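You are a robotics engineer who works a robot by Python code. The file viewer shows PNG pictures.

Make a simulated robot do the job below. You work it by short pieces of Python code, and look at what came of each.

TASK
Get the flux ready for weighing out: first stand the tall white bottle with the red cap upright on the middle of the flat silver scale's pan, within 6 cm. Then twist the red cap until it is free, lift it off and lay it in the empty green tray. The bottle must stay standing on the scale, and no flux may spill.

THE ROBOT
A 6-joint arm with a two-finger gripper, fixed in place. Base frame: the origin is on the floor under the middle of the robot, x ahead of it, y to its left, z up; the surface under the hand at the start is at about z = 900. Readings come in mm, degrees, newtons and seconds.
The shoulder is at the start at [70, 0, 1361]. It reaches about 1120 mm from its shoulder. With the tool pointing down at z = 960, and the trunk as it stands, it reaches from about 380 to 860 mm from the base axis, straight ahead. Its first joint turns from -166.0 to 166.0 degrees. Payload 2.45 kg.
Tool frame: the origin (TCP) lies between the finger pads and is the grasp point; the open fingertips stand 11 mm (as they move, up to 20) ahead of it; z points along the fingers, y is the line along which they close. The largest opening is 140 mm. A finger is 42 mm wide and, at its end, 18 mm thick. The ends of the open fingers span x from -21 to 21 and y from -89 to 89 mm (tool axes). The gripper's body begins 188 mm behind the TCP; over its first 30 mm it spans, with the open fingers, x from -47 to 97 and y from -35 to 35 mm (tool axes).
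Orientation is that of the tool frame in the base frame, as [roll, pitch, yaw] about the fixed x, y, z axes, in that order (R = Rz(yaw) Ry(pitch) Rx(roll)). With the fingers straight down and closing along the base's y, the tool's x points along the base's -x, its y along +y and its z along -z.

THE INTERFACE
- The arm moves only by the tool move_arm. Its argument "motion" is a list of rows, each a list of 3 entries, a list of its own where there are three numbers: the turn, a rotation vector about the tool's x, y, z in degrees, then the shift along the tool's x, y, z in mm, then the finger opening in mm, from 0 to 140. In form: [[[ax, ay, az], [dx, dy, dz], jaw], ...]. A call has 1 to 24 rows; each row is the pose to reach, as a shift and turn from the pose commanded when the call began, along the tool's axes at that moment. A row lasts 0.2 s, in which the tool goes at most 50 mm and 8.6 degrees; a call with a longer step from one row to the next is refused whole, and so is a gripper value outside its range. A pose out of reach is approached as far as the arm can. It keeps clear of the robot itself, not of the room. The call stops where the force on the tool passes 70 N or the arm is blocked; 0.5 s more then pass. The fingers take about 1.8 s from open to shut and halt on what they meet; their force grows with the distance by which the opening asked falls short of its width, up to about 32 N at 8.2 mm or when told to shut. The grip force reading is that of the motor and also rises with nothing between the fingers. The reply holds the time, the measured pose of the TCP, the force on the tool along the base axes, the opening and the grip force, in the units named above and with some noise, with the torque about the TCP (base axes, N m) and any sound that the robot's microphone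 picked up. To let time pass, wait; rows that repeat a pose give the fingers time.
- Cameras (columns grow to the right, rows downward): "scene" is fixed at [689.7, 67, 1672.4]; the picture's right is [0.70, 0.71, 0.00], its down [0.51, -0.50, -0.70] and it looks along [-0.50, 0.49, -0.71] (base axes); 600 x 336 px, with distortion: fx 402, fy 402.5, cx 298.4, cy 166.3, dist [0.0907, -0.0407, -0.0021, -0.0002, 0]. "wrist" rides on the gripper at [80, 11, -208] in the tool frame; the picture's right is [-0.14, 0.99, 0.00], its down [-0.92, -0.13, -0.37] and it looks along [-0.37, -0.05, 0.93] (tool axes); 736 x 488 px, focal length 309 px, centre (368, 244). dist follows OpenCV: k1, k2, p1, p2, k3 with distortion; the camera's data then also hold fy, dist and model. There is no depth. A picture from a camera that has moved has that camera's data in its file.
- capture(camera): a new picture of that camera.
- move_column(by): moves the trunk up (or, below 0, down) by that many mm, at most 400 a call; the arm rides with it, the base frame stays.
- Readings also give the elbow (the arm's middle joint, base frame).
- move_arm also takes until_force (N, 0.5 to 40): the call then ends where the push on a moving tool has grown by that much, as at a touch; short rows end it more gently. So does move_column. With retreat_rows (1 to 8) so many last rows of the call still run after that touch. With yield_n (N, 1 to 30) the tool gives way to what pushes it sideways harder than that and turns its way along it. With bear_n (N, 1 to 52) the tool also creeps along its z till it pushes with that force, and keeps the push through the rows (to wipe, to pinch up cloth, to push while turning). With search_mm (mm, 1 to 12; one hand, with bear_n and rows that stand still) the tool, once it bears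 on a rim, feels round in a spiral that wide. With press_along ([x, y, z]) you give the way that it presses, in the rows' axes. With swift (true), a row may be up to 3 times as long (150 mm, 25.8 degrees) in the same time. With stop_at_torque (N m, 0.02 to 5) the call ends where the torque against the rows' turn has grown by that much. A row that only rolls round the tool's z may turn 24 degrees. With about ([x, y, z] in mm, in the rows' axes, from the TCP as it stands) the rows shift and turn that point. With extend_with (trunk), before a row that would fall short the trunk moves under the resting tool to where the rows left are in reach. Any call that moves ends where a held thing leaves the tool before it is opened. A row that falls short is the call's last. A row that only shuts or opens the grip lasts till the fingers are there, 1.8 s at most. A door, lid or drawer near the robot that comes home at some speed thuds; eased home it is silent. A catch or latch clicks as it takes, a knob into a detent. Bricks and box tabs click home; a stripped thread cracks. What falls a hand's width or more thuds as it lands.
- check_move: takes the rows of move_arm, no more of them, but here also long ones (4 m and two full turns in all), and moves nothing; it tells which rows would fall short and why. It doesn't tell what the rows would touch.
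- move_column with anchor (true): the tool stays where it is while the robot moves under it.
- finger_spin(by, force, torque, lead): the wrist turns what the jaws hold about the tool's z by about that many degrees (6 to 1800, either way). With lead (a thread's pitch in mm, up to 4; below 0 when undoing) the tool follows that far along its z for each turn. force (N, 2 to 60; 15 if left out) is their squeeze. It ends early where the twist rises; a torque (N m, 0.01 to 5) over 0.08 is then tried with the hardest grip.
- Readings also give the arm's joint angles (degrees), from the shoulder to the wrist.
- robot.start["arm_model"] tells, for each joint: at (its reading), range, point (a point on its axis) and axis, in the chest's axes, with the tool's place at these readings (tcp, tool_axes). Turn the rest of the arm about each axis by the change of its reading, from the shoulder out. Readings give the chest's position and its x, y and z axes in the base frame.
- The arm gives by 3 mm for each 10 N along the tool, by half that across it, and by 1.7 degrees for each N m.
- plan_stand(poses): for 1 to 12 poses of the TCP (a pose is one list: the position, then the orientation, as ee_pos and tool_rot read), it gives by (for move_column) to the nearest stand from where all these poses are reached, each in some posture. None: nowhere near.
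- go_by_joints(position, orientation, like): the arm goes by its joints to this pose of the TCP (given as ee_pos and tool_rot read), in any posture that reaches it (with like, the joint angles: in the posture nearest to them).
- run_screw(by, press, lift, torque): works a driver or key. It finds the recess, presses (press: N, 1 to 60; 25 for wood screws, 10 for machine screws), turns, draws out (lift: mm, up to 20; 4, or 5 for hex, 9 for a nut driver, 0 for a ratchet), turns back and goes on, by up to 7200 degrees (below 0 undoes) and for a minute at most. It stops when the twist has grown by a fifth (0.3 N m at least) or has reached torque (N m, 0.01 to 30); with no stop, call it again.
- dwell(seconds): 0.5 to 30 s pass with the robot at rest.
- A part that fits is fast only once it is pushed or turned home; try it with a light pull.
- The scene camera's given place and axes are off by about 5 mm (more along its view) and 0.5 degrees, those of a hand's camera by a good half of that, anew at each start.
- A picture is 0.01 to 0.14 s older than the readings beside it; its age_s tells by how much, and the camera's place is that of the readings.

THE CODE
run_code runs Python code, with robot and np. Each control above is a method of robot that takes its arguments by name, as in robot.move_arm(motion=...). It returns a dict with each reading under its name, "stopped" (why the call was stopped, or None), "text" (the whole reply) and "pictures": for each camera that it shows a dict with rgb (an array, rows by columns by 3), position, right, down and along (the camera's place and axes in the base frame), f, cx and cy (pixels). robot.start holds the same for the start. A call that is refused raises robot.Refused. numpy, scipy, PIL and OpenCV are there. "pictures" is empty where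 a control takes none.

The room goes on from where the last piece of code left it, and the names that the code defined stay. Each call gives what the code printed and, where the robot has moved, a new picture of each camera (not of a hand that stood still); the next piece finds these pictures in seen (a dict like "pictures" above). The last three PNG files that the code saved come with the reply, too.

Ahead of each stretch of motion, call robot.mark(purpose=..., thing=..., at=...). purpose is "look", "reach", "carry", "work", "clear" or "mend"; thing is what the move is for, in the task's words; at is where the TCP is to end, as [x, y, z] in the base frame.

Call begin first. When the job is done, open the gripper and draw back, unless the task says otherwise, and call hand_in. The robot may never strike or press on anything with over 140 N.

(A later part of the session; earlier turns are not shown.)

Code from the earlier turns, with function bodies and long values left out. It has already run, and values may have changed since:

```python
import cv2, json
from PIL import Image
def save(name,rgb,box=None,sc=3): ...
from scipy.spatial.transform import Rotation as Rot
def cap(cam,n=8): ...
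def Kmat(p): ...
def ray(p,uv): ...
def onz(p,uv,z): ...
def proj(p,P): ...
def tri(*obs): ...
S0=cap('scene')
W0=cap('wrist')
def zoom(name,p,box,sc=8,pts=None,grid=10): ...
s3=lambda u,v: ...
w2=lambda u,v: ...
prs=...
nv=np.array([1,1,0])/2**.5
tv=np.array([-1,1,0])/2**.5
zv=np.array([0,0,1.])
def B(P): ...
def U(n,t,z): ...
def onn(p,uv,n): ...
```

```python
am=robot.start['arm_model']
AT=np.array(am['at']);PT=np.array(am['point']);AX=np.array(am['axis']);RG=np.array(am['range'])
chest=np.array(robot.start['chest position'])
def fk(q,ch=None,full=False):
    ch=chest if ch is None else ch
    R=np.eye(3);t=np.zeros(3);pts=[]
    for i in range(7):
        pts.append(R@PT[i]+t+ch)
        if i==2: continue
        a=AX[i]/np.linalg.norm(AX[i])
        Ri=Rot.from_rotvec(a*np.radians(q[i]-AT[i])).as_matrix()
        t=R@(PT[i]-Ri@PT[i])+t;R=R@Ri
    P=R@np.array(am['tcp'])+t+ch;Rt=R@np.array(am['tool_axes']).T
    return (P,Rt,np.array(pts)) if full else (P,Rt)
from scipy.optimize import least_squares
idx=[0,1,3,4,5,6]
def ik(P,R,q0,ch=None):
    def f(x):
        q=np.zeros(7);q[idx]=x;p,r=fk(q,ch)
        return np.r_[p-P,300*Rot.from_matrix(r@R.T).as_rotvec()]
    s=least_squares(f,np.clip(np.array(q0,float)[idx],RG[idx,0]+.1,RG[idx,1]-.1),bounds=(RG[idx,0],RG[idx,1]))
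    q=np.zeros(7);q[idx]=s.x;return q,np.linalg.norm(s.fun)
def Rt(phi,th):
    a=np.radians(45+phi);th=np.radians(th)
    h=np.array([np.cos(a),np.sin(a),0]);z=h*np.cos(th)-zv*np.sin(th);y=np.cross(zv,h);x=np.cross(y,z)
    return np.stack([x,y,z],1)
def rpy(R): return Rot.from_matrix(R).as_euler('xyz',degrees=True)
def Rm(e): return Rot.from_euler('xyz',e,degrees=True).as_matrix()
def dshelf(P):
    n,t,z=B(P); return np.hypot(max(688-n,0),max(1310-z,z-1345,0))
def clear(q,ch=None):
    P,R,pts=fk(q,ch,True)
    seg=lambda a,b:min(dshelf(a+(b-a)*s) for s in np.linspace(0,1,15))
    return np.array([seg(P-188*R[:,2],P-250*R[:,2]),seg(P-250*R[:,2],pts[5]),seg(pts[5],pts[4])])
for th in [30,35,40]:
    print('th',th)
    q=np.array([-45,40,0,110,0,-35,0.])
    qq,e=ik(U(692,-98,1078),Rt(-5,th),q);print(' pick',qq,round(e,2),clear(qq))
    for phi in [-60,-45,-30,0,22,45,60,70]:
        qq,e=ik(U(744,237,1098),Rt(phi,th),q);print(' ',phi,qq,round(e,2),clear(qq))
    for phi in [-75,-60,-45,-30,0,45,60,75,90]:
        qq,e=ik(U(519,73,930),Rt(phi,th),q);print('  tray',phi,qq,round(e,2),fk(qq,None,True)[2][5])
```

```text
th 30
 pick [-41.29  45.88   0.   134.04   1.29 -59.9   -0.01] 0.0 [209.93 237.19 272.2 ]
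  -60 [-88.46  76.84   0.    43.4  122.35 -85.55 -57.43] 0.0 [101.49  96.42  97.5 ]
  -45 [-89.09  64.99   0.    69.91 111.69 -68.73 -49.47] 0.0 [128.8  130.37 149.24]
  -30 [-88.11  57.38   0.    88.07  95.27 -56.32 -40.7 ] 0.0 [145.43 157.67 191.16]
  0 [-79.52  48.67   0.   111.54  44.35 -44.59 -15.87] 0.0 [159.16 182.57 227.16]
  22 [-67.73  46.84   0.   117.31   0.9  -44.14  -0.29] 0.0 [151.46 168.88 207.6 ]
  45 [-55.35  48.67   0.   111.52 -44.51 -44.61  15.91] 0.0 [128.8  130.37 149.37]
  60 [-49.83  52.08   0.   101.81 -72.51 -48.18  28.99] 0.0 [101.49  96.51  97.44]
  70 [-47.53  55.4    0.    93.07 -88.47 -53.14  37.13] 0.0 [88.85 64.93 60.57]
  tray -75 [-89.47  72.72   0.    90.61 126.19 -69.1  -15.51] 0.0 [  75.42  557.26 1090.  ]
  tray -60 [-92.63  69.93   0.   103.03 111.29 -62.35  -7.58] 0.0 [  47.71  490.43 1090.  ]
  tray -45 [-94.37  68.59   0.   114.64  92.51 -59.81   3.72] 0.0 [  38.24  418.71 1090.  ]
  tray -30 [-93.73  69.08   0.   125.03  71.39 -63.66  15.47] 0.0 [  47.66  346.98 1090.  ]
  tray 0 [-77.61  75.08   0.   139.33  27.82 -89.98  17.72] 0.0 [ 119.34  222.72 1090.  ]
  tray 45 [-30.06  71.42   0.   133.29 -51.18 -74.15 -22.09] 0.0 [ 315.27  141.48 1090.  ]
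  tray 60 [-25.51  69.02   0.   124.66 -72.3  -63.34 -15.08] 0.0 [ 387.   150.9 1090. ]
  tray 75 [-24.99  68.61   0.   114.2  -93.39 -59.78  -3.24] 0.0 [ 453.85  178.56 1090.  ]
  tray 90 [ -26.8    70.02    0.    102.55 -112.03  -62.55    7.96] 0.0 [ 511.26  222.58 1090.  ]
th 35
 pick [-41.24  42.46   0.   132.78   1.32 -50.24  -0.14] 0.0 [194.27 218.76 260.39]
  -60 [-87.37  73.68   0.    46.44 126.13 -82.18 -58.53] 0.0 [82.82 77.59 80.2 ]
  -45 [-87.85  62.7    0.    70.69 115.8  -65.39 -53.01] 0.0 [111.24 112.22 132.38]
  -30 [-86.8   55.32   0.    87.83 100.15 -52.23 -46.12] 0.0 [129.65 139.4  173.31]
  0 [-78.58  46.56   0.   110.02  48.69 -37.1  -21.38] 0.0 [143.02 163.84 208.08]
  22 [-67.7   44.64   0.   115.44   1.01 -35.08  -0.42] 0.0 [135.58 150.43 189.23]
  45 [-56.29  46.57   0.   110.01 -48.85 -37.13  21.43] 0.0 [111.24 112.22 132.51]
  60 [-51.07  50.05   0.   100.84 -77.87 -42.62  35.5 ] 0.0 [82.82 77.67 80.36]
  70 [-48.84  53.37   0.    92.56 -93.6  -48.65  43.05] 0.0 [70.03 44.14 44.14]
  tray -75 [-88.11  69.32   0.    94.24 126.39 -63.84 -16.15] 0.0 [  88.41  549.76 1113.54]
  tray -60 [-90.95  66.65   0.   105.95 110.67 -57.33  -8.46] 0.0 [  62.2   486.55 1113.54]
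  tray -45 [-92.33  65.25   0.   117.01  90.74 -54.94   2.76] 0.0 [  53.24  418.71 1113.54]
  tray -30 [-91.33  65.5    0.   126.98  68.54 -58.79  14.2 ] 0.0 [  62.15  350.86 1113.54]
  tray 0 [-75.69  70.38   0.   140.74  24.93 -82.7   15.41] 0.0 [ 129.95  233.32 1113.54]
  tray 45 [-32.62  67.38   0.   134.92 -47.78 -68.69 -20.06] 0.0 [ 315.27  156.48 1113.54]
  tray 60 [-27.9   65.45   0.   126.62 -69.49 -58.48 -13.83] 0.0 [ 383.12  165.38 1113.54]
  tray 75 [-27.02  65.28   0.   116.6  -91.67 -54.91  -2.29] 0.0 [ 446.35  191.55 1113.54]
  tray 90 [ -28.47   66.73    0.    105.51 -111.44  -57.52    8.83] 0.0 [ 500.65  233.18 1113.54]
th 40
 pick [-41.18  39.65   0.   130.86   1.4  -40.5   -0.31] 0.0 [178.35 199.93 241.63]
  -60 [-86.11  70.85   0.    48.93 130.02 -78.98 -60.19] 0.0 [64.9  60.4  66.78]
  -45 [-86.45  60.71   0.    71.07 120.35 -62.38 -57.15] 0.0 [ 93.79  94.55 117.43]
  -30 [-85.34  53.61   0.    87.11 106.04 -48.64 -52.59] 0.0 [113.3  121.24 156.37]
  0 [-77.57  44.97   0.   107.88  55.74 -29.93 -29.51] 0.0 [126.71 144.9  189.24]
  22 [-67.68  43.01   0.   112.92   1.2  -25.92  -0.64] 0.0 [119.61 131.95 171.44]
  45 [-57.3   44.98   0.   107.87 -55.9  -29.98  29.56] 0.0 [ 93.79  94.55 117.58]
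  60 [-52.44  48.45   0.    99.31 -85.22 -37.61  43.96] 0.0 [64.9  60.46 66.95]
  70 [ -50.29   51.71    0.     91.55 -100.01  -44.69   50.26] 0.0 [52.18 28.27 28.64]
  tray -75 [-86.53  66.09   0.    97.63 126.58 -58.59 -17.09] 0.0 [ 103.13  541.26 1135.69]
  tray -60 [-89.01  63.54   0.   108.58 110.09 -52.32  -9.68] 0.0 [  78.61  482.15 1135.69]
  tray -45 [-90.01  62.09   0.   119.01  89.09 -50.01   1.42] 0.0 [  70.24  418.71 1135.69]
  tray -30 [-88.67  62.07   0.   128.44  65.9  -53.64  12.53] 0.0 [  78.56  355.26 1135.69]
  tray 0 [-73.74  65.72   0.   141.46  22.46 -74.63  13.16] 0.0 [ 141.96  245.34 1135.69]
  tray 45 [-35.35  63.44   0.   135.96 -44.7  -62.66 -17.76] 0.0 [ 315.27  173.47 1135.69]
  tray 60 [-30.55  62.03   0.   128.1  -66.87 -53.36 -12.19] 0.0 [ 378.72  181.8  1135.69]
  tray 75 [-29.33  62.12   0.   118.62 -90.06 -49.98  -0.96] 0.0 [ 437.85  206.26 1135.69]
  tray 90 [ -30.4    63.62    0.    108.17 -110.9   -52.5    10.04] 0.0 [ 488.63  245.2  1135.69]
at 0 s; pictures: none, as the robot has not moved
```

```python
P0=np.array(robot.start['ee_pos']);R0=Rm(robot.start['tool_rot'])
def ontool(p,uv,y,P,R):
    o,v=ray(p,uv);o=R.T@(o-P);v=R.T@v;return o+v*(y-o[1])/v[1]
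for uv in [(466.5,222),(466.5,266),(464.5,225),(465,212),(469,202)]: print(uv,ontool(W0,uv,71,P0,R0))
for uv in [(269,246),(280.5,289),(280,265),(273,240),(267,229)]: print(uv,ontool(W0,uv,-69,P0,R0))
def circ(c,r,z,n=60): 
    a=np.linspace(0,2*np.pi,n,endpoint=False);return np.c_[c[0]+r*np.cos(a),c[1]+r*np.sin(a),np.full(n,z)]
c=onz(S0,(395.6,268.2),1088)
print(c,B(c))
pts=np.vstack([circ(c,17.5,1088),circ(c,17.5,1068),circ(c,36,902),circ(c,36,1030)])
zoom('a.png',S0,(345,245,425,336),11,pts=proj(S0,pts))
zoom('b.png',W0,(280,380,380,488),8,pts=proj(W0,pts))
TH=32
Rp=Rt(-10,TH)
Ppre=c+np.array([0,0,-3])-Rp[:,2]*70
qpre,e=ik(Ppre,Rp,[-45,40,0,110,0,-35,0]);print(Ppre,B(Ppre),qpre,e)
q0=np.array(robot.start['joint angles'])
for s_ in np.linspace(0,1,11):
    q=q0+(qpre-q0)*s_;P,R=fk(q);print(B(P),clear(q),np.linalg.norm(np.cross(P-P0,(Ppre-P0)/np.linalg.norm(Ppre-P0))))
print(robot.plan_stand(poses=[list(Ppre)+list(rpy(Rp)),list(U(744,237,1100))+list(rpy(Rt(-45,TH))),list(U(744,237,1100))+list(rpy(Rt(55,TH))),list(U(519,73,930))+list(rpy(Rt(-45,TH)))])['text'])
```

```text
(466.5, 222) [ 6.29 71.   -5.17]
(466.5, 266) [-28.8   71.    -2.75]
(464.5, 225) [ 2.42 71.   -0.1 ]
(465, 212) [12.61 71.   -2.09]
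(469, 202) [ 22.15  71.   -11.76]
(269, 246) [  7.07 -69.    -3.94]
(280.5, 289) [-27.97 -69.    -4.67]
(280, 265) [-13.43 -69.     7.11]
(273, 240) [  7.67 -69.     6.56]
(267, 229) [ 18.38 -69.     0.87]
[ 557.96  419.15 1088.  ] [ 690.92  -98.15 1088.  ]
[ 509.33  385.11 1122.09] [ 632.46  -87.84 1122.09] [-46.69  35.68   0.   144.23  11.71 -57.9   -0.03] 5.23379186272853e-13
[ 421.13  402.44 1228.46] [276.29 298.4  335.55] 1.4220965493939535
[ 467.63  385.56 1191.5 ] [234.04 253.86 290.71] 47.1632924439662
[ 512.22  359.86 1159.89] [201.49 218.29 254.2 ] 85.49150624058156
[ 553.57  325.26 1133.87] [177.27 193.33 227.64] 114.51483170238687
[ 590.17  282.01 1113.66] [161.4  180.05 212.48] 133.2190558785423
[ 620.43  230.82 1099.43] [156.26 176.23 209.45] 140.69888217165155
[ 642.79  172.85 1091.32] [160.01 180.48 217.89] 136.27094378945068
[ 655.89  109.75 1089.47] [170.41 193.59 235.71] 119.59729574297414
[ 658.76   43.63 1093.97] [185.89 213.86 259.88] 90.79701706364607
[ 650.91  -23.1  1104.85] [205.82 239.73 289.39] 50.524926833007996
[ 632.46  -87.84 1122.09] [230.15 270.08 322.8 ] 4.543030446241625e-13
by: None
at 0 s; pictures: scene, wrist, a.png, b.png
```

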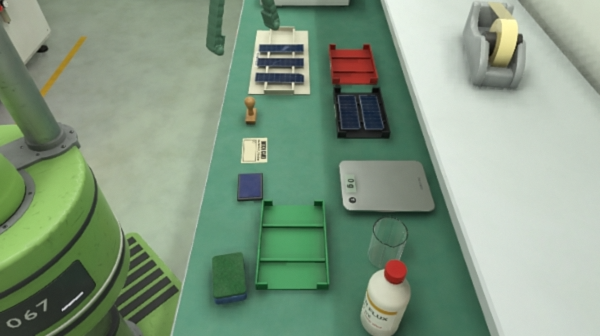

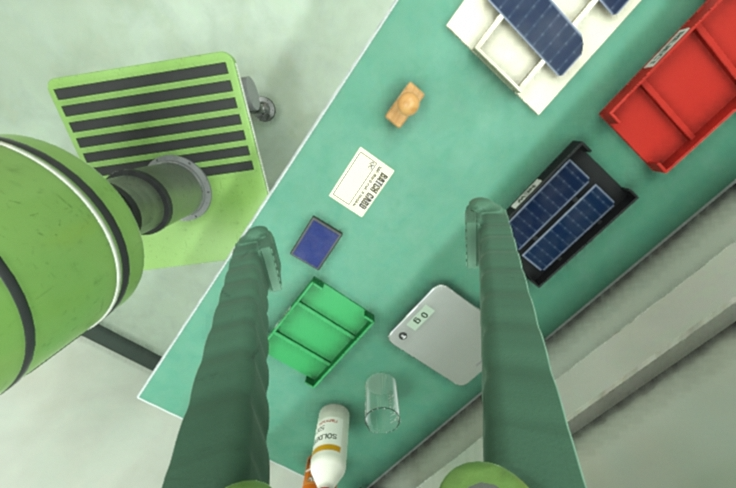

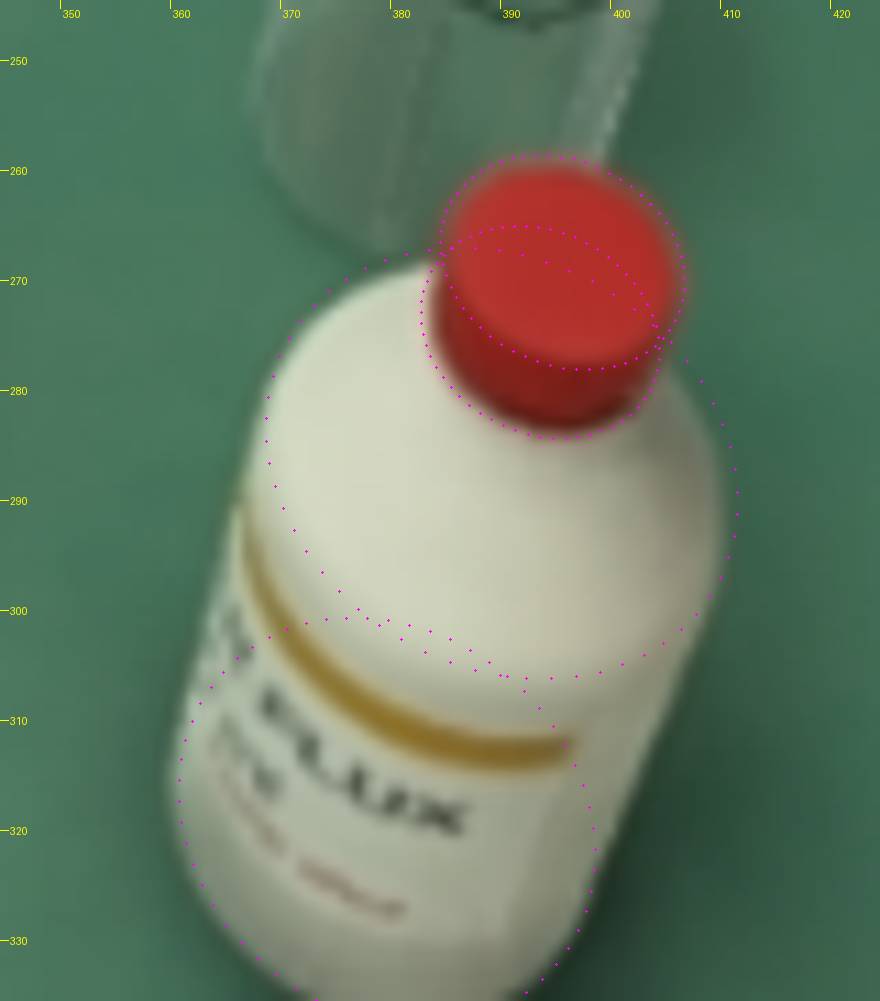

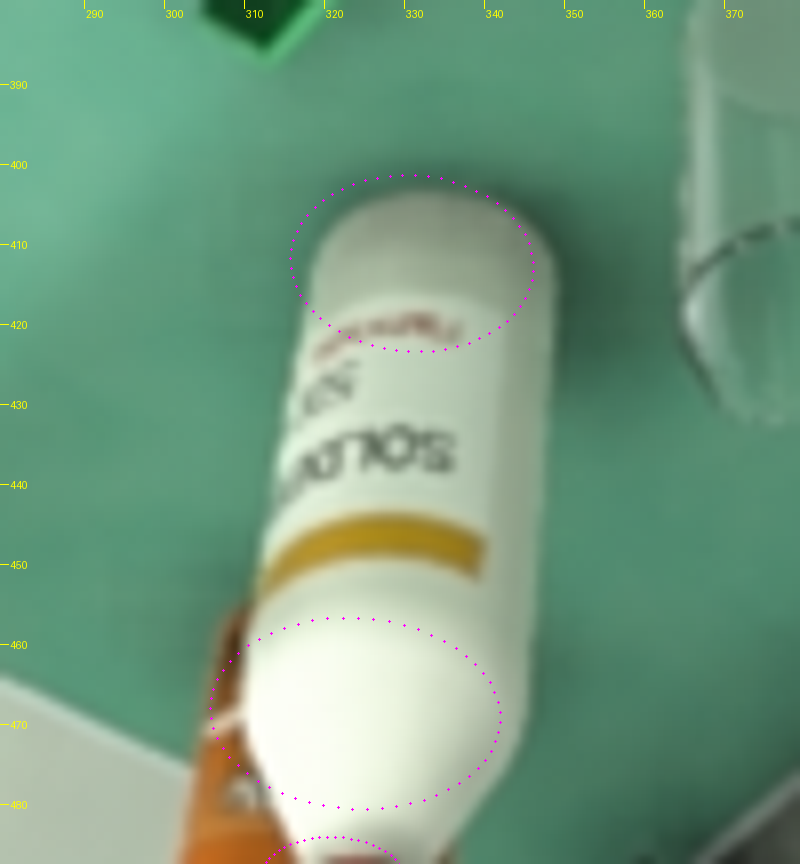

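```python
def pose(P,R): return [float(x) for x in list(P)+list(rpy(R))]
def row(Pa,Ra,Pb,Rb,jaw):
    return [[float(x) for x in np.degrees(Rot.from_matrix(Ra.T@Rb).as_rotvec())],[float(x) for x in Ra.T@(Pb-Pa)],float(jaw)]
tests={}
for phi in [-45,-30,-10]:
    R=Rt(phi,TH);tests['pre%d'%phi]=(c-R[:,2]*70,R);tests['pick%d'%phi]=(c,R)
for phi in [-45,-20,0,22,55]: tests['sc%d'%phi]=(U(744,237,1100),Rt(phi,TH))
for phi in [-60,-45,0,45,60]: tests['tray%d'%phi]=(U(519,73,930),Rt(phi,TH))
for k,(P,R) in tests.items():
    print(k,ik(P,R,[-45,40,0,110,0,-35,0])[0],robot.plan_stand(poses=[pose(P,R)])['text'],'|',robot.check_move(motion=[row(P0,R0,P,R,80)])['text'])
```

```text
pre-45 [-69.5   40.48   0.   123.02  80.4  -53.67 -19.29] by: 0.0 | would fall short: row 1 (row 1: the arm would meet the robot's body; short by 492.0 mm and 55.0 degrees; another posture of the arm reaches the last pose; with extend_with the robot looks for a place from which the rows are in reach)
pick-45 [-62.73  46.77   0.   117.68  72.87 -52.07 -17.59] by: 0.0 | would fall short: row 1 (row 1: the arm would meet the robot's body; short by 542.0 mm and 53.0 degrees; another posture of the arm reaches the last pose; with extend_with the robot looks for a place from which the rows are in reach)
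pre-30 [-63.28  36.91   0.   135.25  52.44 -52.99  -7.33] by: 0.0 | would fall short: row 1 (row 1: the arm would meet the robot's body; short by 510.0 mm and 57.0 degrees; another posture of the arm reaches the last pose; with extend_with the robot looks for a place from which the rows are in reach)
pick-30 [-57.16  44.22   0.   127.19  46.38 -51.83  -7.34] by: 0.0 | would fall short: row 1 (row 1: the arm would meet the robot's body; short by 557.0 mm and 57.0 degrees; another posture of the arm reaches the last pose; with extend_with the robot looks for a place from which the rows are in reach)
pre-10 [-46.69  35.12   0.   144.33  11.77 -57.45  -0.14] by: 0.0 | would fall short: row 1 (row 1: the arm would meet the robot's body; short by 530.0 mm and 65.0 degrees; another posture of the arm reaches the last pose; with extend_with the robot looks for a place from which the rows are in reach)
pick-10 [-44.85  42.87   0.   133.88  10.23 -54.79  -0.69] by: 0.0 | would fall short: row 1 (row 1: the arm would meet the robot's body; short by 566.0 mm and 64.0 degrees; another posture of the arm reaches the last pose; with extend_with the robot looks for a place from which the rows are in reach)
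sc-45 [-88.61  63.84   0.    70.35 113.33 -67.41 -50.94] by: None | would fall short: row 1 (row 1: the arm would meet the robot's body; short by 131.0 mm and 20.0 degrees; the last pose is in reach with the trunk moved by -150.0 mm; with extend_with the robot looks for a place from which the rows are in reach)
sc-20 [-85.84  52.53   0.    97.52  82.8  -48.28 -35.74] by: 0.0 | every row is in reach
sc0 [-79.16  47.52   0.   111.07  45.99 -41.45 -18.04] by: 0.0 | every row is in reach
sc22 [-67.72  45.63   0.   116.71   0.94 -40.34  -0.34] by: 0.0 | would fall short: row 1 (row 1: joint 6 at its end (1 is at the shoulder); short by 48.0 mm and 11.0 degrees; another posture of the arm reaches the last pose; with extend_with the robot looks for a place from which the rows are in reach)
sc55 [-51.84  49.63   0.   105.18 -65.61 -43.91  27.19] by: 0.0 | would fall short: row 1 (row 1: the arm would meet the robot's body; short by 364.0 mm and 105.0 degrees; another posture of the arm reaches the last pose; with extend_with the robot looks for a place from which the rows are in reach)
tray-60 [-91.99  68.6    0.   104.23 111.04 -60.34  -7.9 ] by: None | would fall short: row 1 (row 1: the arm would meet the robot's body; short by 390.0 mm and 51.0 degrees; no clear posture reaches the last pose from here; it does with the tool turned by [4.0, 14.0, 0.0] degrees about the base axes; with extend_with the robot looks for a place from which the rows are in reach)
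tray-45 [-93.59  67.24   0.   115.63  91.8  -57.87   3.37] by: None | would fall short: row 1 (row 1: the arm would meet the robot's body; short by 405.0 mm and 51.0 degrees; the last pose is in reach with the trunk moved by -150.0 mm; with extend_with the robot looks for a place from which the rows are in reach)
tray0 [-76.85  73.21   0.   139.97  26.61 -87.17  16.79] by: 0.0 | would fall short: row 1 (row 1: the arm would meet the robot's body; short by 435.0 mm and 69.0 degrees; another posture of the arm reaches the last pose; with extend_with the robot looks for a place from which the rows are in reach)
tray45 [-31.05  69.8    0.   134.01 -49.79 -72.03 -21.32] by: 0.0 | would fall short: row 1 (row 1: the arm would meet the robot's body; short by 445.0 mm and 102.0 degrees; another posture of the arm reaches the last pose; with extend_with the robot looks for a place from which the rows are in reach)
tray60 [-26.43  67.58   0.   125.5  -71.16 -61.42 -14.63] by: 0.0 | would fall short: row 1 (row 1: the arm would meet the robot's body; short by 447.0 mm and 113.0 degrees; another posture of the arm reaches the last pose; with extend_with the robot looks for a place from which the rows are in reach)
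at 0 s; pictures: scene, wrist
```

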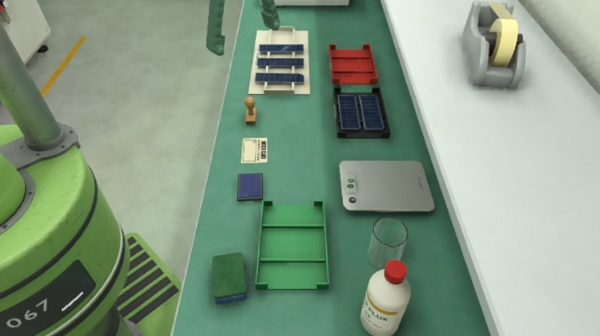

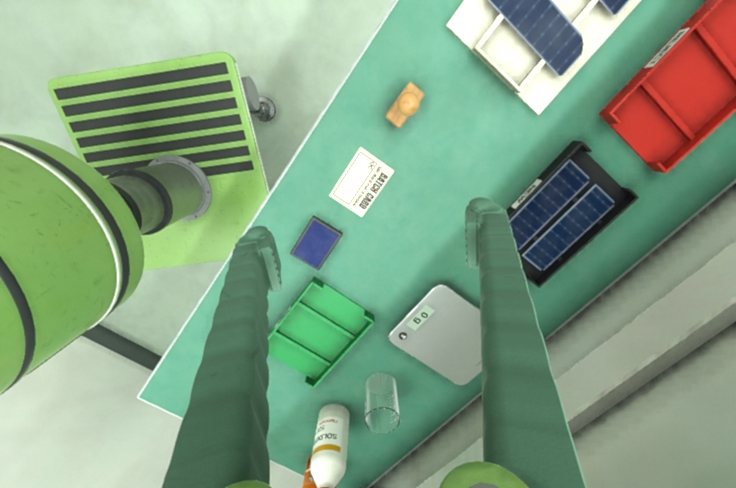

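```python
for phi in [-45,-42,-39,-36,-33,-30,-25,60,65]:
    P,R=U(744,237,1100),Rt(phi,TH)
    print(phi,ik(P,R,[-45,40,0,110,0,-35,0])[0],robot.plan_stand(poses=[pose(P,R)])['text'])
for phi in [-40,-30,-20,-10,10,20,30]:
    P,R=U(519,73,925),Rt(phi,TH)
    print('tray',phi,ik(P,R,[-45,40,0,110,0,-35,0])[0],robot.plan_stand(poses=[pose(P,R)])['text'])
for phi in [-10,-20,-30]:
    Rp=Rt(phi,TH);Ppre=c-Rp[:,2]*70
    qpre,e=ik(Ppre,Rp,[-45,40,0,110,0,-35,0])
    rows=[]
    for s_ in np.linspace(0,1,25)[1:]:
        P,R=fk(q0+(qpre-q0)*s_);rows.append(row(P0,R0,P,R,140-60*s_))
    print(phi,robot.check_move(motion=rows)['text'])
```

```text
-45 [-88.61  63.84   0.    70.35 113.33 -67.41 -50.94] by: None
-42 [-88.55  62.12   0.    74.31 110.59 -64.58 -49.54] by: -100.0
-39 [-88.42  60.52   0.    78.05 107.62 -61.88 -48.06] by: -100.0
-36 [-88.23  59.02   0.    81.58 104.4  -59.33 -46.47] by: -100.0
-33 [-87.96  57.62   0.    84.92 100.94 -56.92 -44.77] by: -100.0
-30 [-87.61  56.31   0.    88.1   97.21 -54.66 -42.92] by: 0.0
-25 [-86.84  54.31   0.    93.03  90.39 -51.23 -39.53] by: 0.0
60 [-50.31  50.99   0.   101.56 -74.6  -45.87  31.61] by: 0.0
65 [-49.04  52.55   0.    97.49 -82.93 -48.33  35.76] by: 0.0
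tray -40 [-93.66  67.88   0.   118.71  84.58 -58.39   7.73] by: None
tray -30 [-92.81  68.38   0.   125.35  70.12 -61.82  15.26] by: None
tray -20 [-90.18  69.74   0.   131.19  55.87 -68.42  20.4 ] by: None
tray -10 [-85.08  71.78   0.   135.97  41.76 -77.55  21.44] by: 0.0
tray 10 [-65.58  75.45   0.   141.14   8.98 -94.09   6.29] by: 0.0
tray 20 [-53.02  75.4    0.   141.09 -10.16 -93.84  -7.11] by: 0.0
tray 30 [-41.9   73.86   0.   139.22 -27.63 -86.76 -17.37] by: 0.0
-10 every row is in reach
-20 every row is in reach
-30 every row is in reach
at 0 s; pictures: scene, wrist
```

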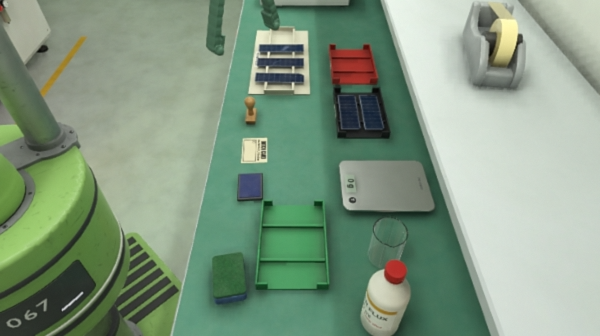

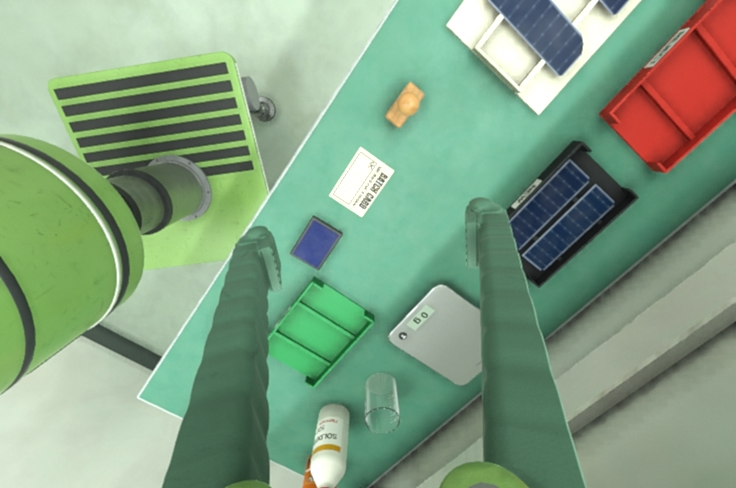

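```python
Rp=Rt(-25,TH);Ppre=c+np.array([0,0,5])-Rp[:,2]*100
qpre,e=ik(Ppre,Rp,[-45,40,0,110,0,-35,0]);print(qpre,B(Ppre))
fp=np.array([[x,y,z] for x in (-21,21) for y in (-89,-70,70,89) for z in (11,-30,-80)])
md=[]
for s_ in np.linspace(0,1,21):
    q=q0+(qpre-q0)*s_;P,R=fk(q);F=P+fp@R.T
    d=np.hypot(np.maximum(np.linalg.norm(F[:,:2]-c[:2],axis=1)-18,0),np.maximum(F[:,2]-1088,0)).min()
    md.append([d,F[:,2].min(),clear(q).min()])
md=np.array(md);print(md.min(0))
if md[:,0].min()>40 and md[:,1].min()>1040:
    robot.mark(purpose='reach',thing='tall white bottle with the red cap',at=[float(x) for x in c])
    r=robot.go_by_joints(position=[float(x) for x in Ppre],orientation=[float(x) for x in rpy(Rp)],like=[float(x) for x in qpre])
    print(r['text'])
    Pc,Rc=Ppre.copy(),Rp.copy()
```

```text
[-62.82  31.9    0.   141.96  45.74 -53.6   -5.19] [ 614.06  -62.31 1145.99]
[  65.6  1054.63  180.22]
time: 3.6
ee_pos: [478.3, 389.7, 1145.6]
tool_rot: [180.0, 57.9, -160.1]
ft_force: [-0.3, -0.5, -0.2]
ft_torque: [0.04, 0.04, 0.0]
opening: 140.1
grip_force: 0.0
joint angles: [-62.6, 31.9, 0.0, 142.0, 45.5, -53.5, -5.1]
elbow: [187.2, 224.4, 1693.9]
trunk travel left (down, up): [-171.0, 59.0]
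chest position: [40.4, -0.5, 1361.0]
chest axes: [[1.0, 0.0, -0.0001], [0.0, 1.0, 0.0001], [0.0001, -0.0001, 1.0]]
at 4 s; pictures: scene, wrist
```

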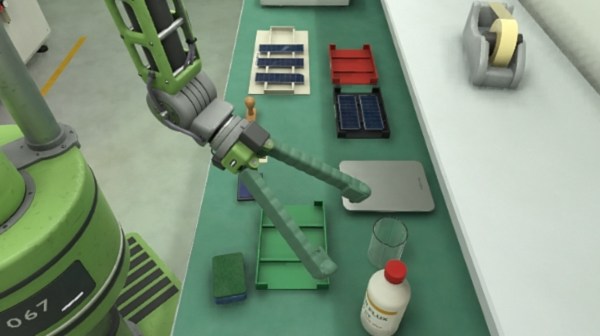

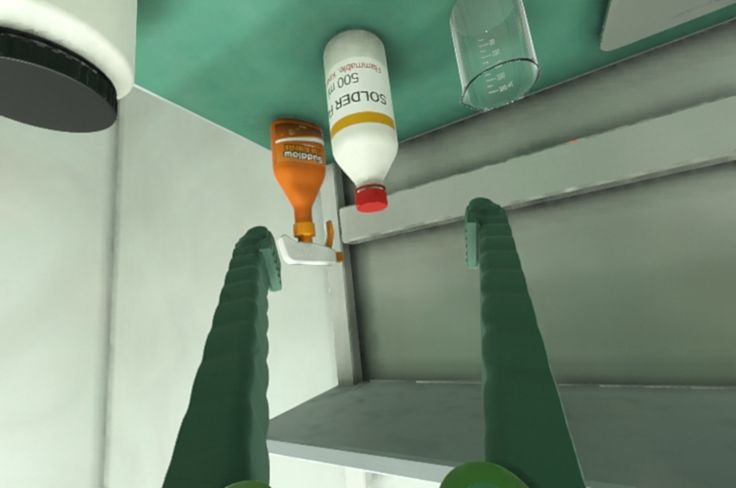

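```python
S1=cap('scene');W1=cap('wrist')
print(W1['position'],B(W1['position']),W1['along'])
zoom('a.png',W1,(320,120,420,230),10)
zoom('b.png',S1,(200,100,420,300),6)
for uv in [(272,441),(440,464),(272,454),(440,480)]:
    print(uv,[B(onn(W1,uv,n)) for n in (680,695,710)])
print('back',[B(onn(W1,uv,940)) for uv in [(380,381),(470,383),(600,386),(730,389)]])
print('table back',[B(onz(W1,uv,900)) for uv in [(405,141),(600,68),(730,20)]])
print('table end',[B(onz(W1,uv,900)) for uv in [(140,87),(265,146)]])
print('spray',B(onz(W1,(298,122),900)))
for z in [1000,1050,1100]: print('jar',B(onz(W1,(50,85),z)),B(onz(W1,(117,110),z)))
zoom('c.png',W1,(220,0,560,300),4,grid=20)
```

```text
[ 267.6  324.7 1188.6] [ 418.82   40.38 1188.6 ] [ 0.94  0.29 -0.18]
(272, 441) [array([ 680.  , -243.52, 1322.74]), array([ 695.  , -259.82, 1330.44]), array([ 710.  , -276.13, 1338.15])]
(440, 464) [array([ 680.  ,  -57.35, 1321.74]), array([ 695.  ,  -62.96, 1329.39]), array([ 710.  ,  -68.57, 1337.04])]
(272, 454) [array([ 680.  , -244.56, 1335.59]), array([ 695.  , -260.93, 1344.03]), array([ 710.  , -277.29, 1352.47])]
(440, 480) [array([ 680.  ,  -59.26, 1333.49]), array([ 695.  ,  -64.98, 1341.81]), array([ 710.  ,  -70.71, 1350.14])]
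back [array([ 940.  , -245.77, 1330.21]), array([ 940.  ,  -86.2 , 1330.91]), array([ 940.  ,   81.7 , 1331.78]), array([ 940.  ,  203.18, 1332.42])]
table back [array([ 937.43, -131.3 ,  900.  ]), array([936.8 , 171.69, 900.  ]), array([938.06, 304.29, 900.  ])]
table end [array([ 590.37, -338.42,  900.  ]), array([ 783.16, -334.05,  900.  ])]
spray [ 765.5  -242.17  900.  ]
jar [ 492.05 -253.65 1000.  ] [ 533.56 -250.91 1000.  ]
jar [ 472.64 -175.7  1050.  ] [ 503.14 -173.69 1050.  ]
jar [ 453.22  -97.75 1100.  ] [ 472.72  -96.47 1100.  ]
at 4 s; pictures: a.png, b.png, c.png
```

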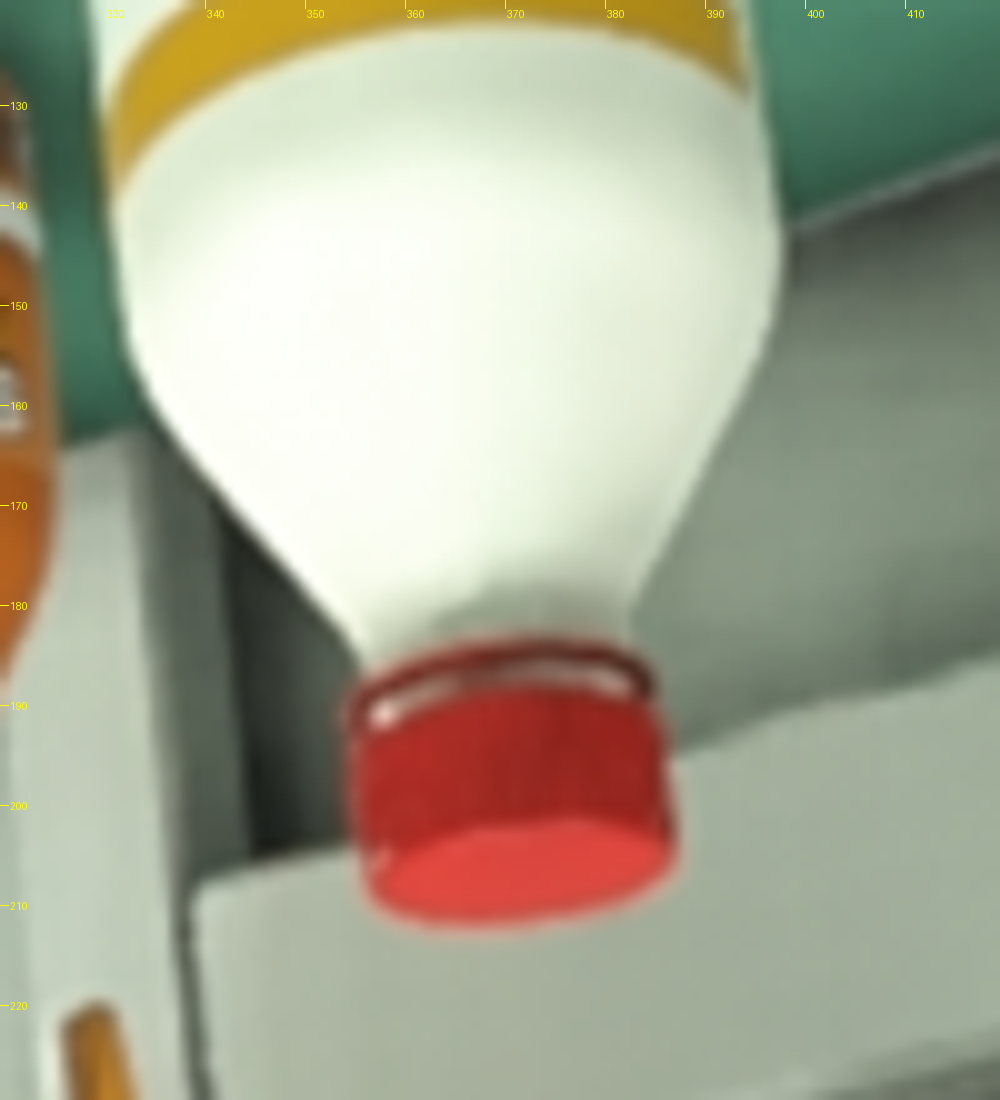

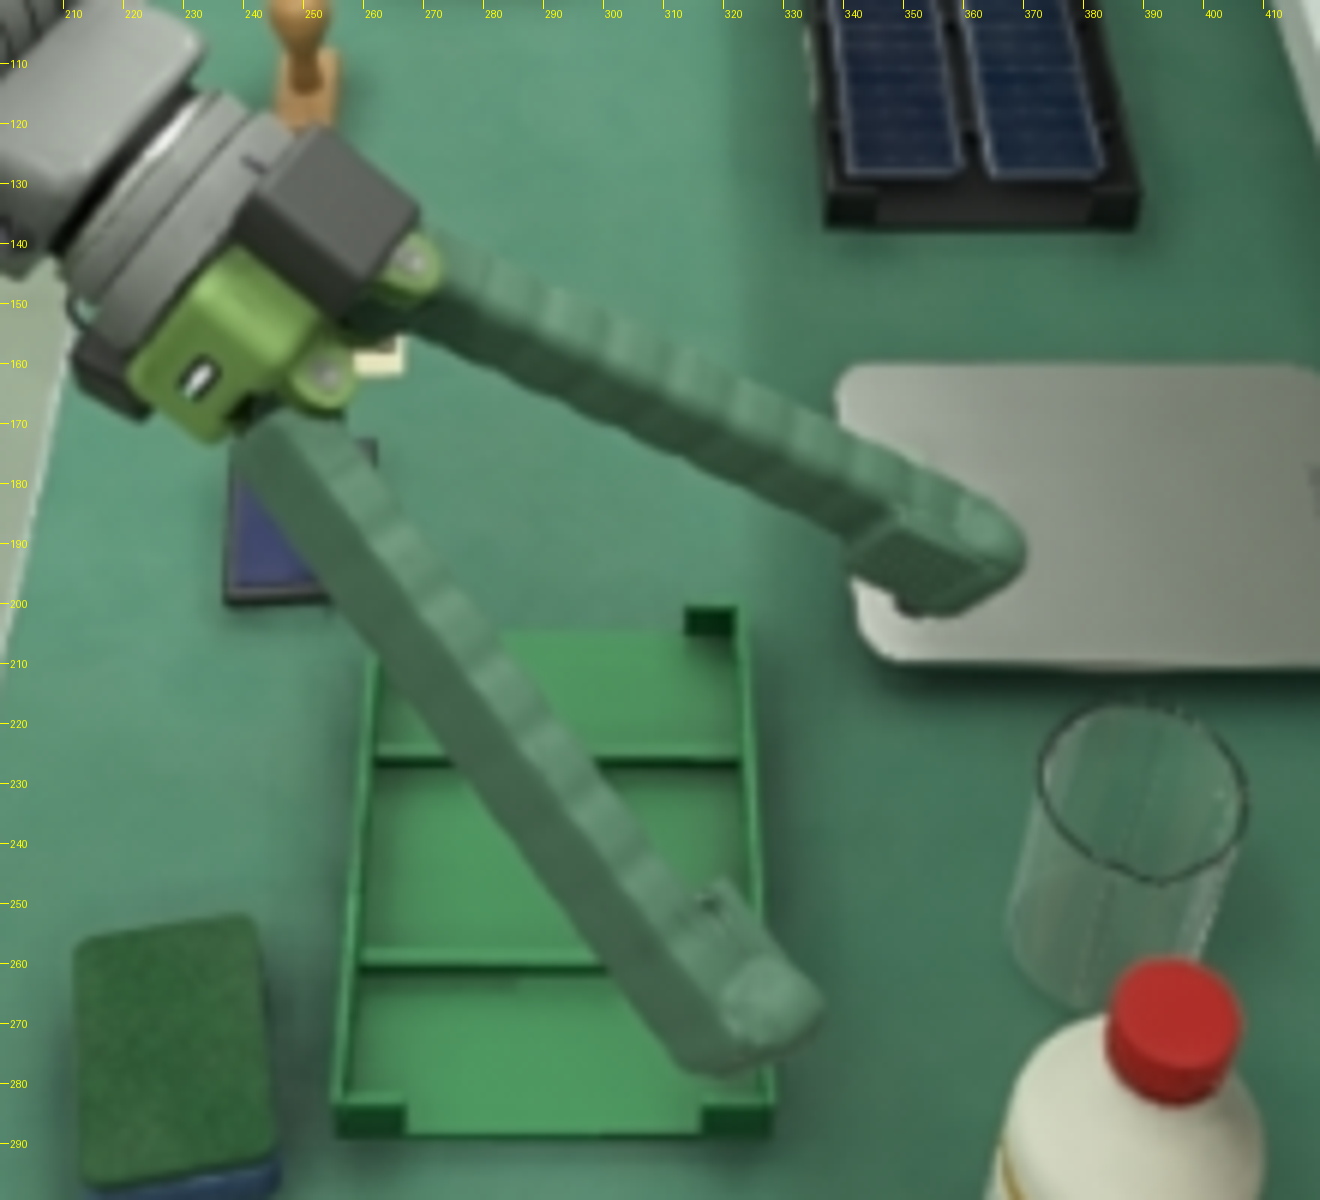

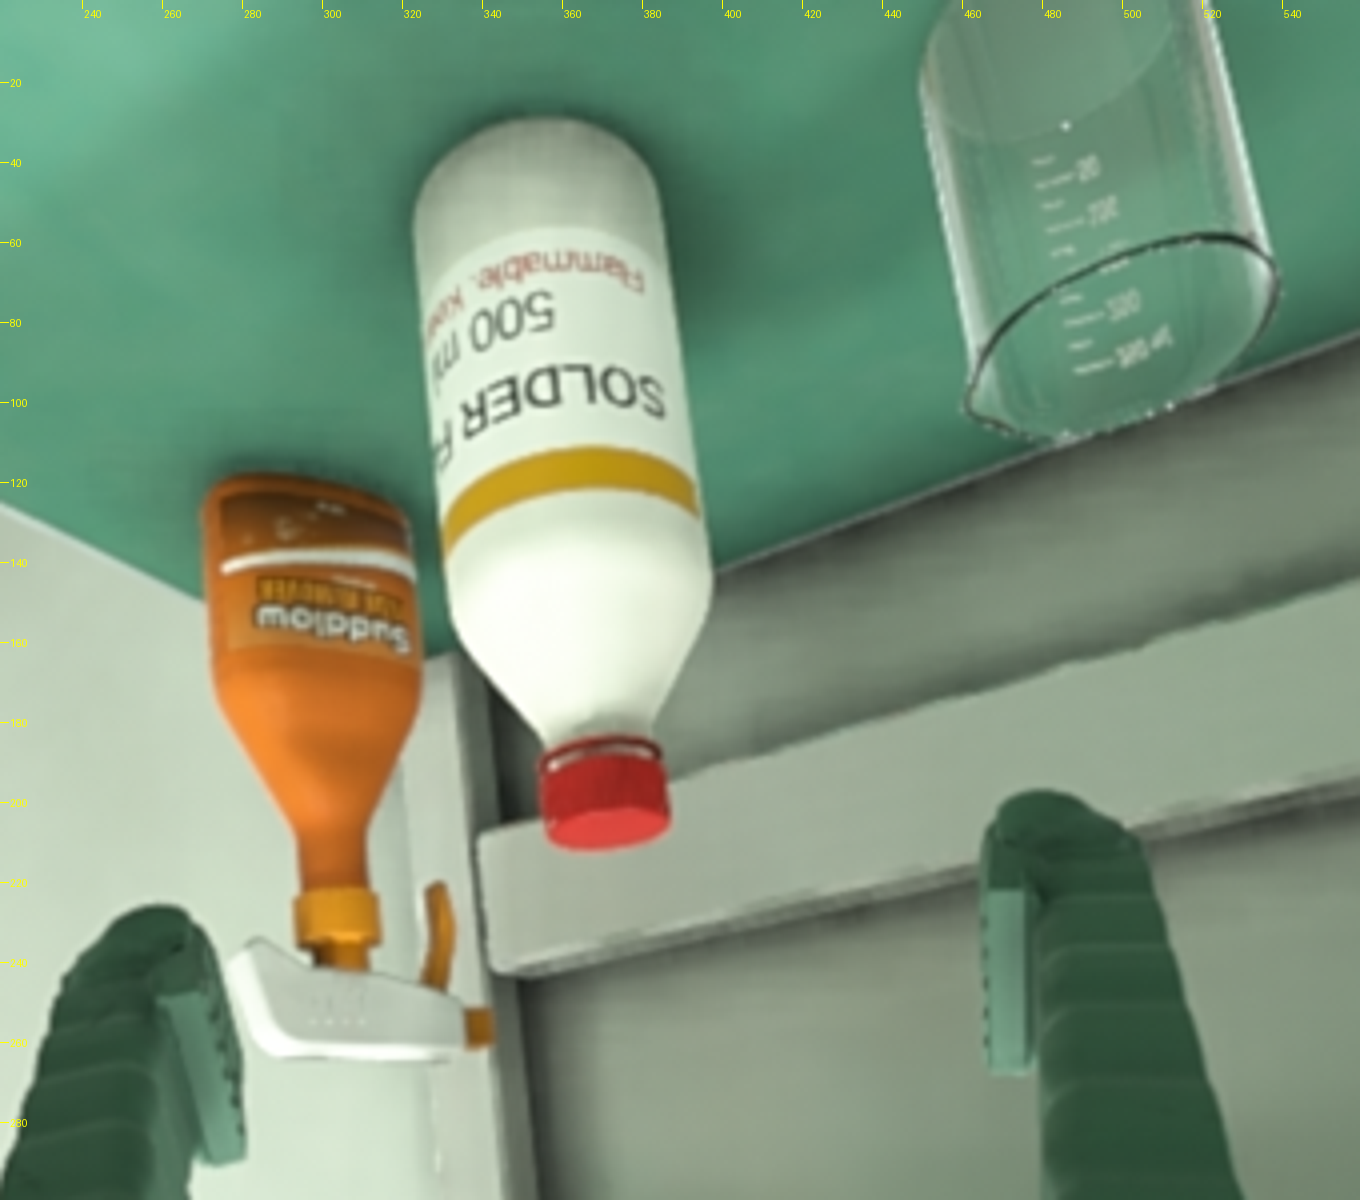

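```python
def adj(p,d):
    q=dict(p);M=np.stack([p['right'],p['down'],p['along']],1)
    q['position']=np.array(p['position'])+M@d[:3]
    M2=M@Rot.from_rotvec(np.radians(d[3:])).as_matrix()
    q['right'],q['down'],q['along']=M2.T;return q
views={'S0':S0,'W0':W0,'W1':W1}
obs={k:{'S0':a,'W0':b} for k,(a,b) in prs.items()}
obs['cap']={'S0':(395.6,268.2),'W1':(371.6,206.8)}
obs['beakerrim']['W1']=(500.5,85.5)
obs['base']={'S0':(379.5,318.5),'W0':(333.5,415),'W1':(354,51.5)}
zprior={k:900.3 for k in ['card1','card2','card3','card4']};zprior['base']=902
sig={'cap':.3,'base':1.2,'beakerrim':1.2}
def ba(extra=None):
    keys=list(obs)
    X0=np.array([tri(*[(views[v],uv) for v,uv in obs[k].items()])[0] for k in keys])
    def f(x):
        ds,dw,dz=x[:6],x[6:12],x[12];X=x[13:].reshape(-1,3)
        V={k:adj(p,ds if k[0]=='S' else dw) for k,p in views.items()}
        r=[ds/np.array([4,4,7,.4,.4,.4]),dw/np.array([2,2,3,.25,.25,.25]),[dz/2]]
        for k,P in zip(keys,X):
            for v,uv in obs[k].items(): r.append((proj(V[v],P)[0]-uv)/sig.get(k,.6))
            if k in zprior: r.append([(P[2]-zprior[k]-dz)/.7])
        if extra: r.append(extra(V,dict(zip(keys,X))))
        return np.concatenate(r)
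    s=least_squares(f,np.r_[np.zeros(13),X0.ravel()])
    return s.x[:6],s.x[6:12],s.x[12],dict(zip(keys,s.x[13:].reshape(-1,3))),s
ds,dw,dz,X,sol=ba(lambda V,X:(X['cap']-X['base'])[:2]/.5)
print(ds,dw,dz,2*sol.cost,len(sol.fun)-len(sol.x))
for k,v in X.items(): print(k,v,B(v))
print('raw',tri((S0,obs['cap']['S0']),(W1,obs['cap']['W1'])))
Wa=adj(W1,dw);Sa=adj(S1,ds);c=X['cap']
pts=np.vstack([circ(c,16.5,c[2]),circ(c,16.5,c[2]-15),circ(c,16.5,c[2]-20),circ(c,36,902),circ(c,36,c[2]-62)])
zoom('a.png',Wa,(310,20,420,230),6,pts=proj(Wa,pts))
P1=np.array(r['ee_pos']);R1=Rm(r['tool_rot'])
# bottle profile from the side
h=c-Wa['position'];h[2]=0;h/=np.linalg.norm(h);sd=np.cross(zv,h)
for uv in [(387.3,205),(384.8,188),(382.5,182),(385,176),(390,166),(395.5,155),(397.8,145),(355.8,208),(353.8,191),(355.5,186),(350,179),(340,167),(334,158),(331.5,150)]:
    o,v=ray(Wa,uv);Q=o+v*((c-o)@h)/(v@h);print(uv,round((Q-c)@sd,1),round(Q[2]-c[2],1))
def ontoolz(p,uv,z,P,R):
    o,v=ray(p,uv);o=R.T@(o-P);v=R.T@v;return o+v*(z-o[2])/v[2]
for W in (W1,Wa):
  print([ontoolz(W,uv,-26,P1,R1) for uv in [(466,221.5),(466.5,267),(269,246),(280.5,288.5)]])
```

```text
[ 2.01 -0.61  1.64 -0.05  0.51  0.11] [-0.66 -0.53 -0.5  -0.01 -0.07 -0.16] -0.018105919732203338 11.56338462761136 24
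card1 [-31.96 575.32 900.33] [384.21 429.41 900.33]
card2 [ 15.43 626.25 900.27] [453.74 431.92 900.27]
card3 [ 88.83 558.97 900.3 ] [458.07 332.44 900.3 ]
card4 [ 42.   507.42 900.25] [388.49 329.1  900.25]
button [345.17 607.46 918.38] [673.61 185.47 918.38]
sheet1 [-182.11  721.7   905.19] [381.54 639.09 905.19]
sheet2 [-42.02 863.46 903.17] [580.85 640.27 903.17]
beakerrim [486.33 545.13 993.12] [729.35  41.57 993.12]
trayc [451.75 400.53 925.01] [602.66 -36.22 925.01]
trayc2 [293.68 556.85 913.51] [601.42 186.09 913.51]
stamp [-84.07 652.24 961.02] [401.75 520.65 961.02]
cap [ 563.87  422.78 1090.45] [ 697.66  -99.76 1090.45]
base [563.79 422.96 901.95] [697.74 -99.58 901.95]
raw (array([ 558.23,  419.8 , 1091.71]), [2.5, 2.5])
(387.3, 205) 16.5 0.2
(384.8, 188) 16.2 -18.8
(382.5, 182) 14.6 -25.8
(385, 176) 18.1 -32.2
(390, 166) 24.8 -42.8
(395.5, 155) 32.3 -54.6
(397.8, 145) 36.3 -65.8
(355.8, 208) -16.8 -0.8
(353.8, 191) -16.9 -19.8
(355.5, 186) -14.5 -25.1
(350, 179) -19.5 -33.8
(340, 167) -28.9 -48.9
(334, 158) -34.4 -60.2
(331.5, 150) -36.3 -70.0
[array([ 14.97,  63.04, -26.  ]), array([-16.63,  62.72, -26.  ]), array([ 15.7 , -62.34, -26.  ]), array([-15.65, -62.51, -26.  ])]
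[array([ 15.79,  62.25, -26.  ]), array([-15.83,  62.  , -26.  ]), array([ 16.17, -63.35, -26.  ]), array([-15.26, -63.45, -26.  ])]
at 4 s; pictures: a.png
```

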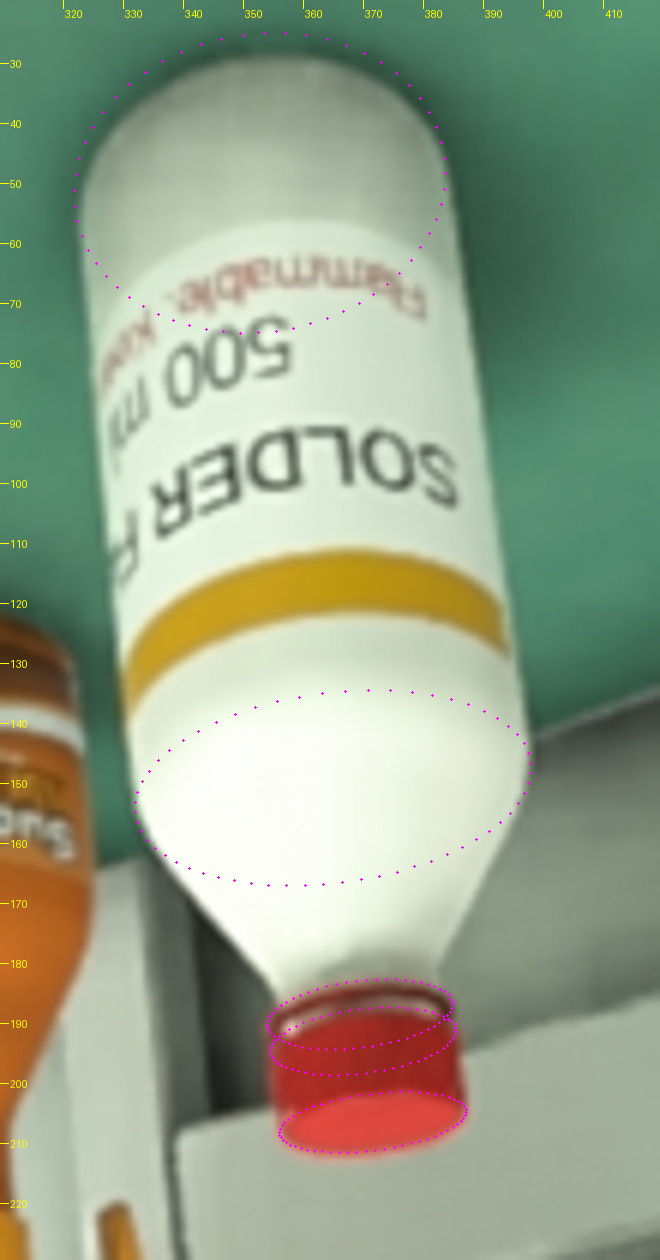

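```python
def ease(n):
    s=np.arange(1,n+1)/n;return s*s*(3-2*s)
def run(path,check=False,**kw):
    global Pc,Rc,r
    rows=[row(Pc,Rc,P,R,j) for P,R,j in path]
    if check: return robot.check_move(motion=rows)['text']
    r=robot.move_arm(motion=rows,**kw)
    if r['stopped'] or 'bear_n' in kw or 'yield_n' in kw: Pc,Rc=np.array(r['ee_pos']),Rm(r['tool_rot'])
    else: Pc,Rc=np.array(path[-1][0]),np.array(path[-1][1])
    return r
def brief(r): print({k:r[k] for k in ['time','stopped','ee_pos','tool_rot','ft_force','ft_torque','opening','grip_force']})
Pg=c+np.array([0,0,4.])
robot.mark(purpose='reach',thing='tall white bottle with the red cap',at=[float(x) for x in Pg])
Pa=Pc.copy()
run([(Pa+(Pg-Pa)*s_,Rp,140-90*(i+1)/8) for i,s_ in enumerate(ease(8))]);print(r['text'])
S2=cap('scene');W2=cap('wrist')
pts=np.vstack([circ(c,16.5,c[2]),circ(c,16.5,c[2]-15),[r['ee_pos']]])
zoom('a.png',adj(W2,dw),(310,180,430,290),9,pts=proj(adj(W2,dw),pts))
zoom('b.png',adj(S2,ds),(350,225,440,310),11,pts=proj(adj(S2,ds),pts))
```

```text
time: 5.7
ee_pos: [563.9, 424.3, 1094.5]
tool_rot: [-179.4, 57.9, -159.6]
ft_force: [0.6, 0.0, -0.3]
ft_torque: [0.0, 0.04, -0.02]
opening: 50.0
grip_force: 0.1
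joint angles: [-54.3, 43.0, 0.0, 128.6, 38.2, -51.1, -6.5]
elbow: [251.9, 255.4, 1637.2]
joints allow a turn about the tool's z of: [170.0, -160.0]
trunk travel left (down, up): [-171.0, 59.0]
chest position: [40.2, -0.4, 1361.1]
chest axes: [[1.0, 0.0, 0.0001], [0.0, 1.0, 0.0], [-0.0001, 0.0, 1.0]]
at 6 s; pictures: scene, wrist, a.png, b.png
```

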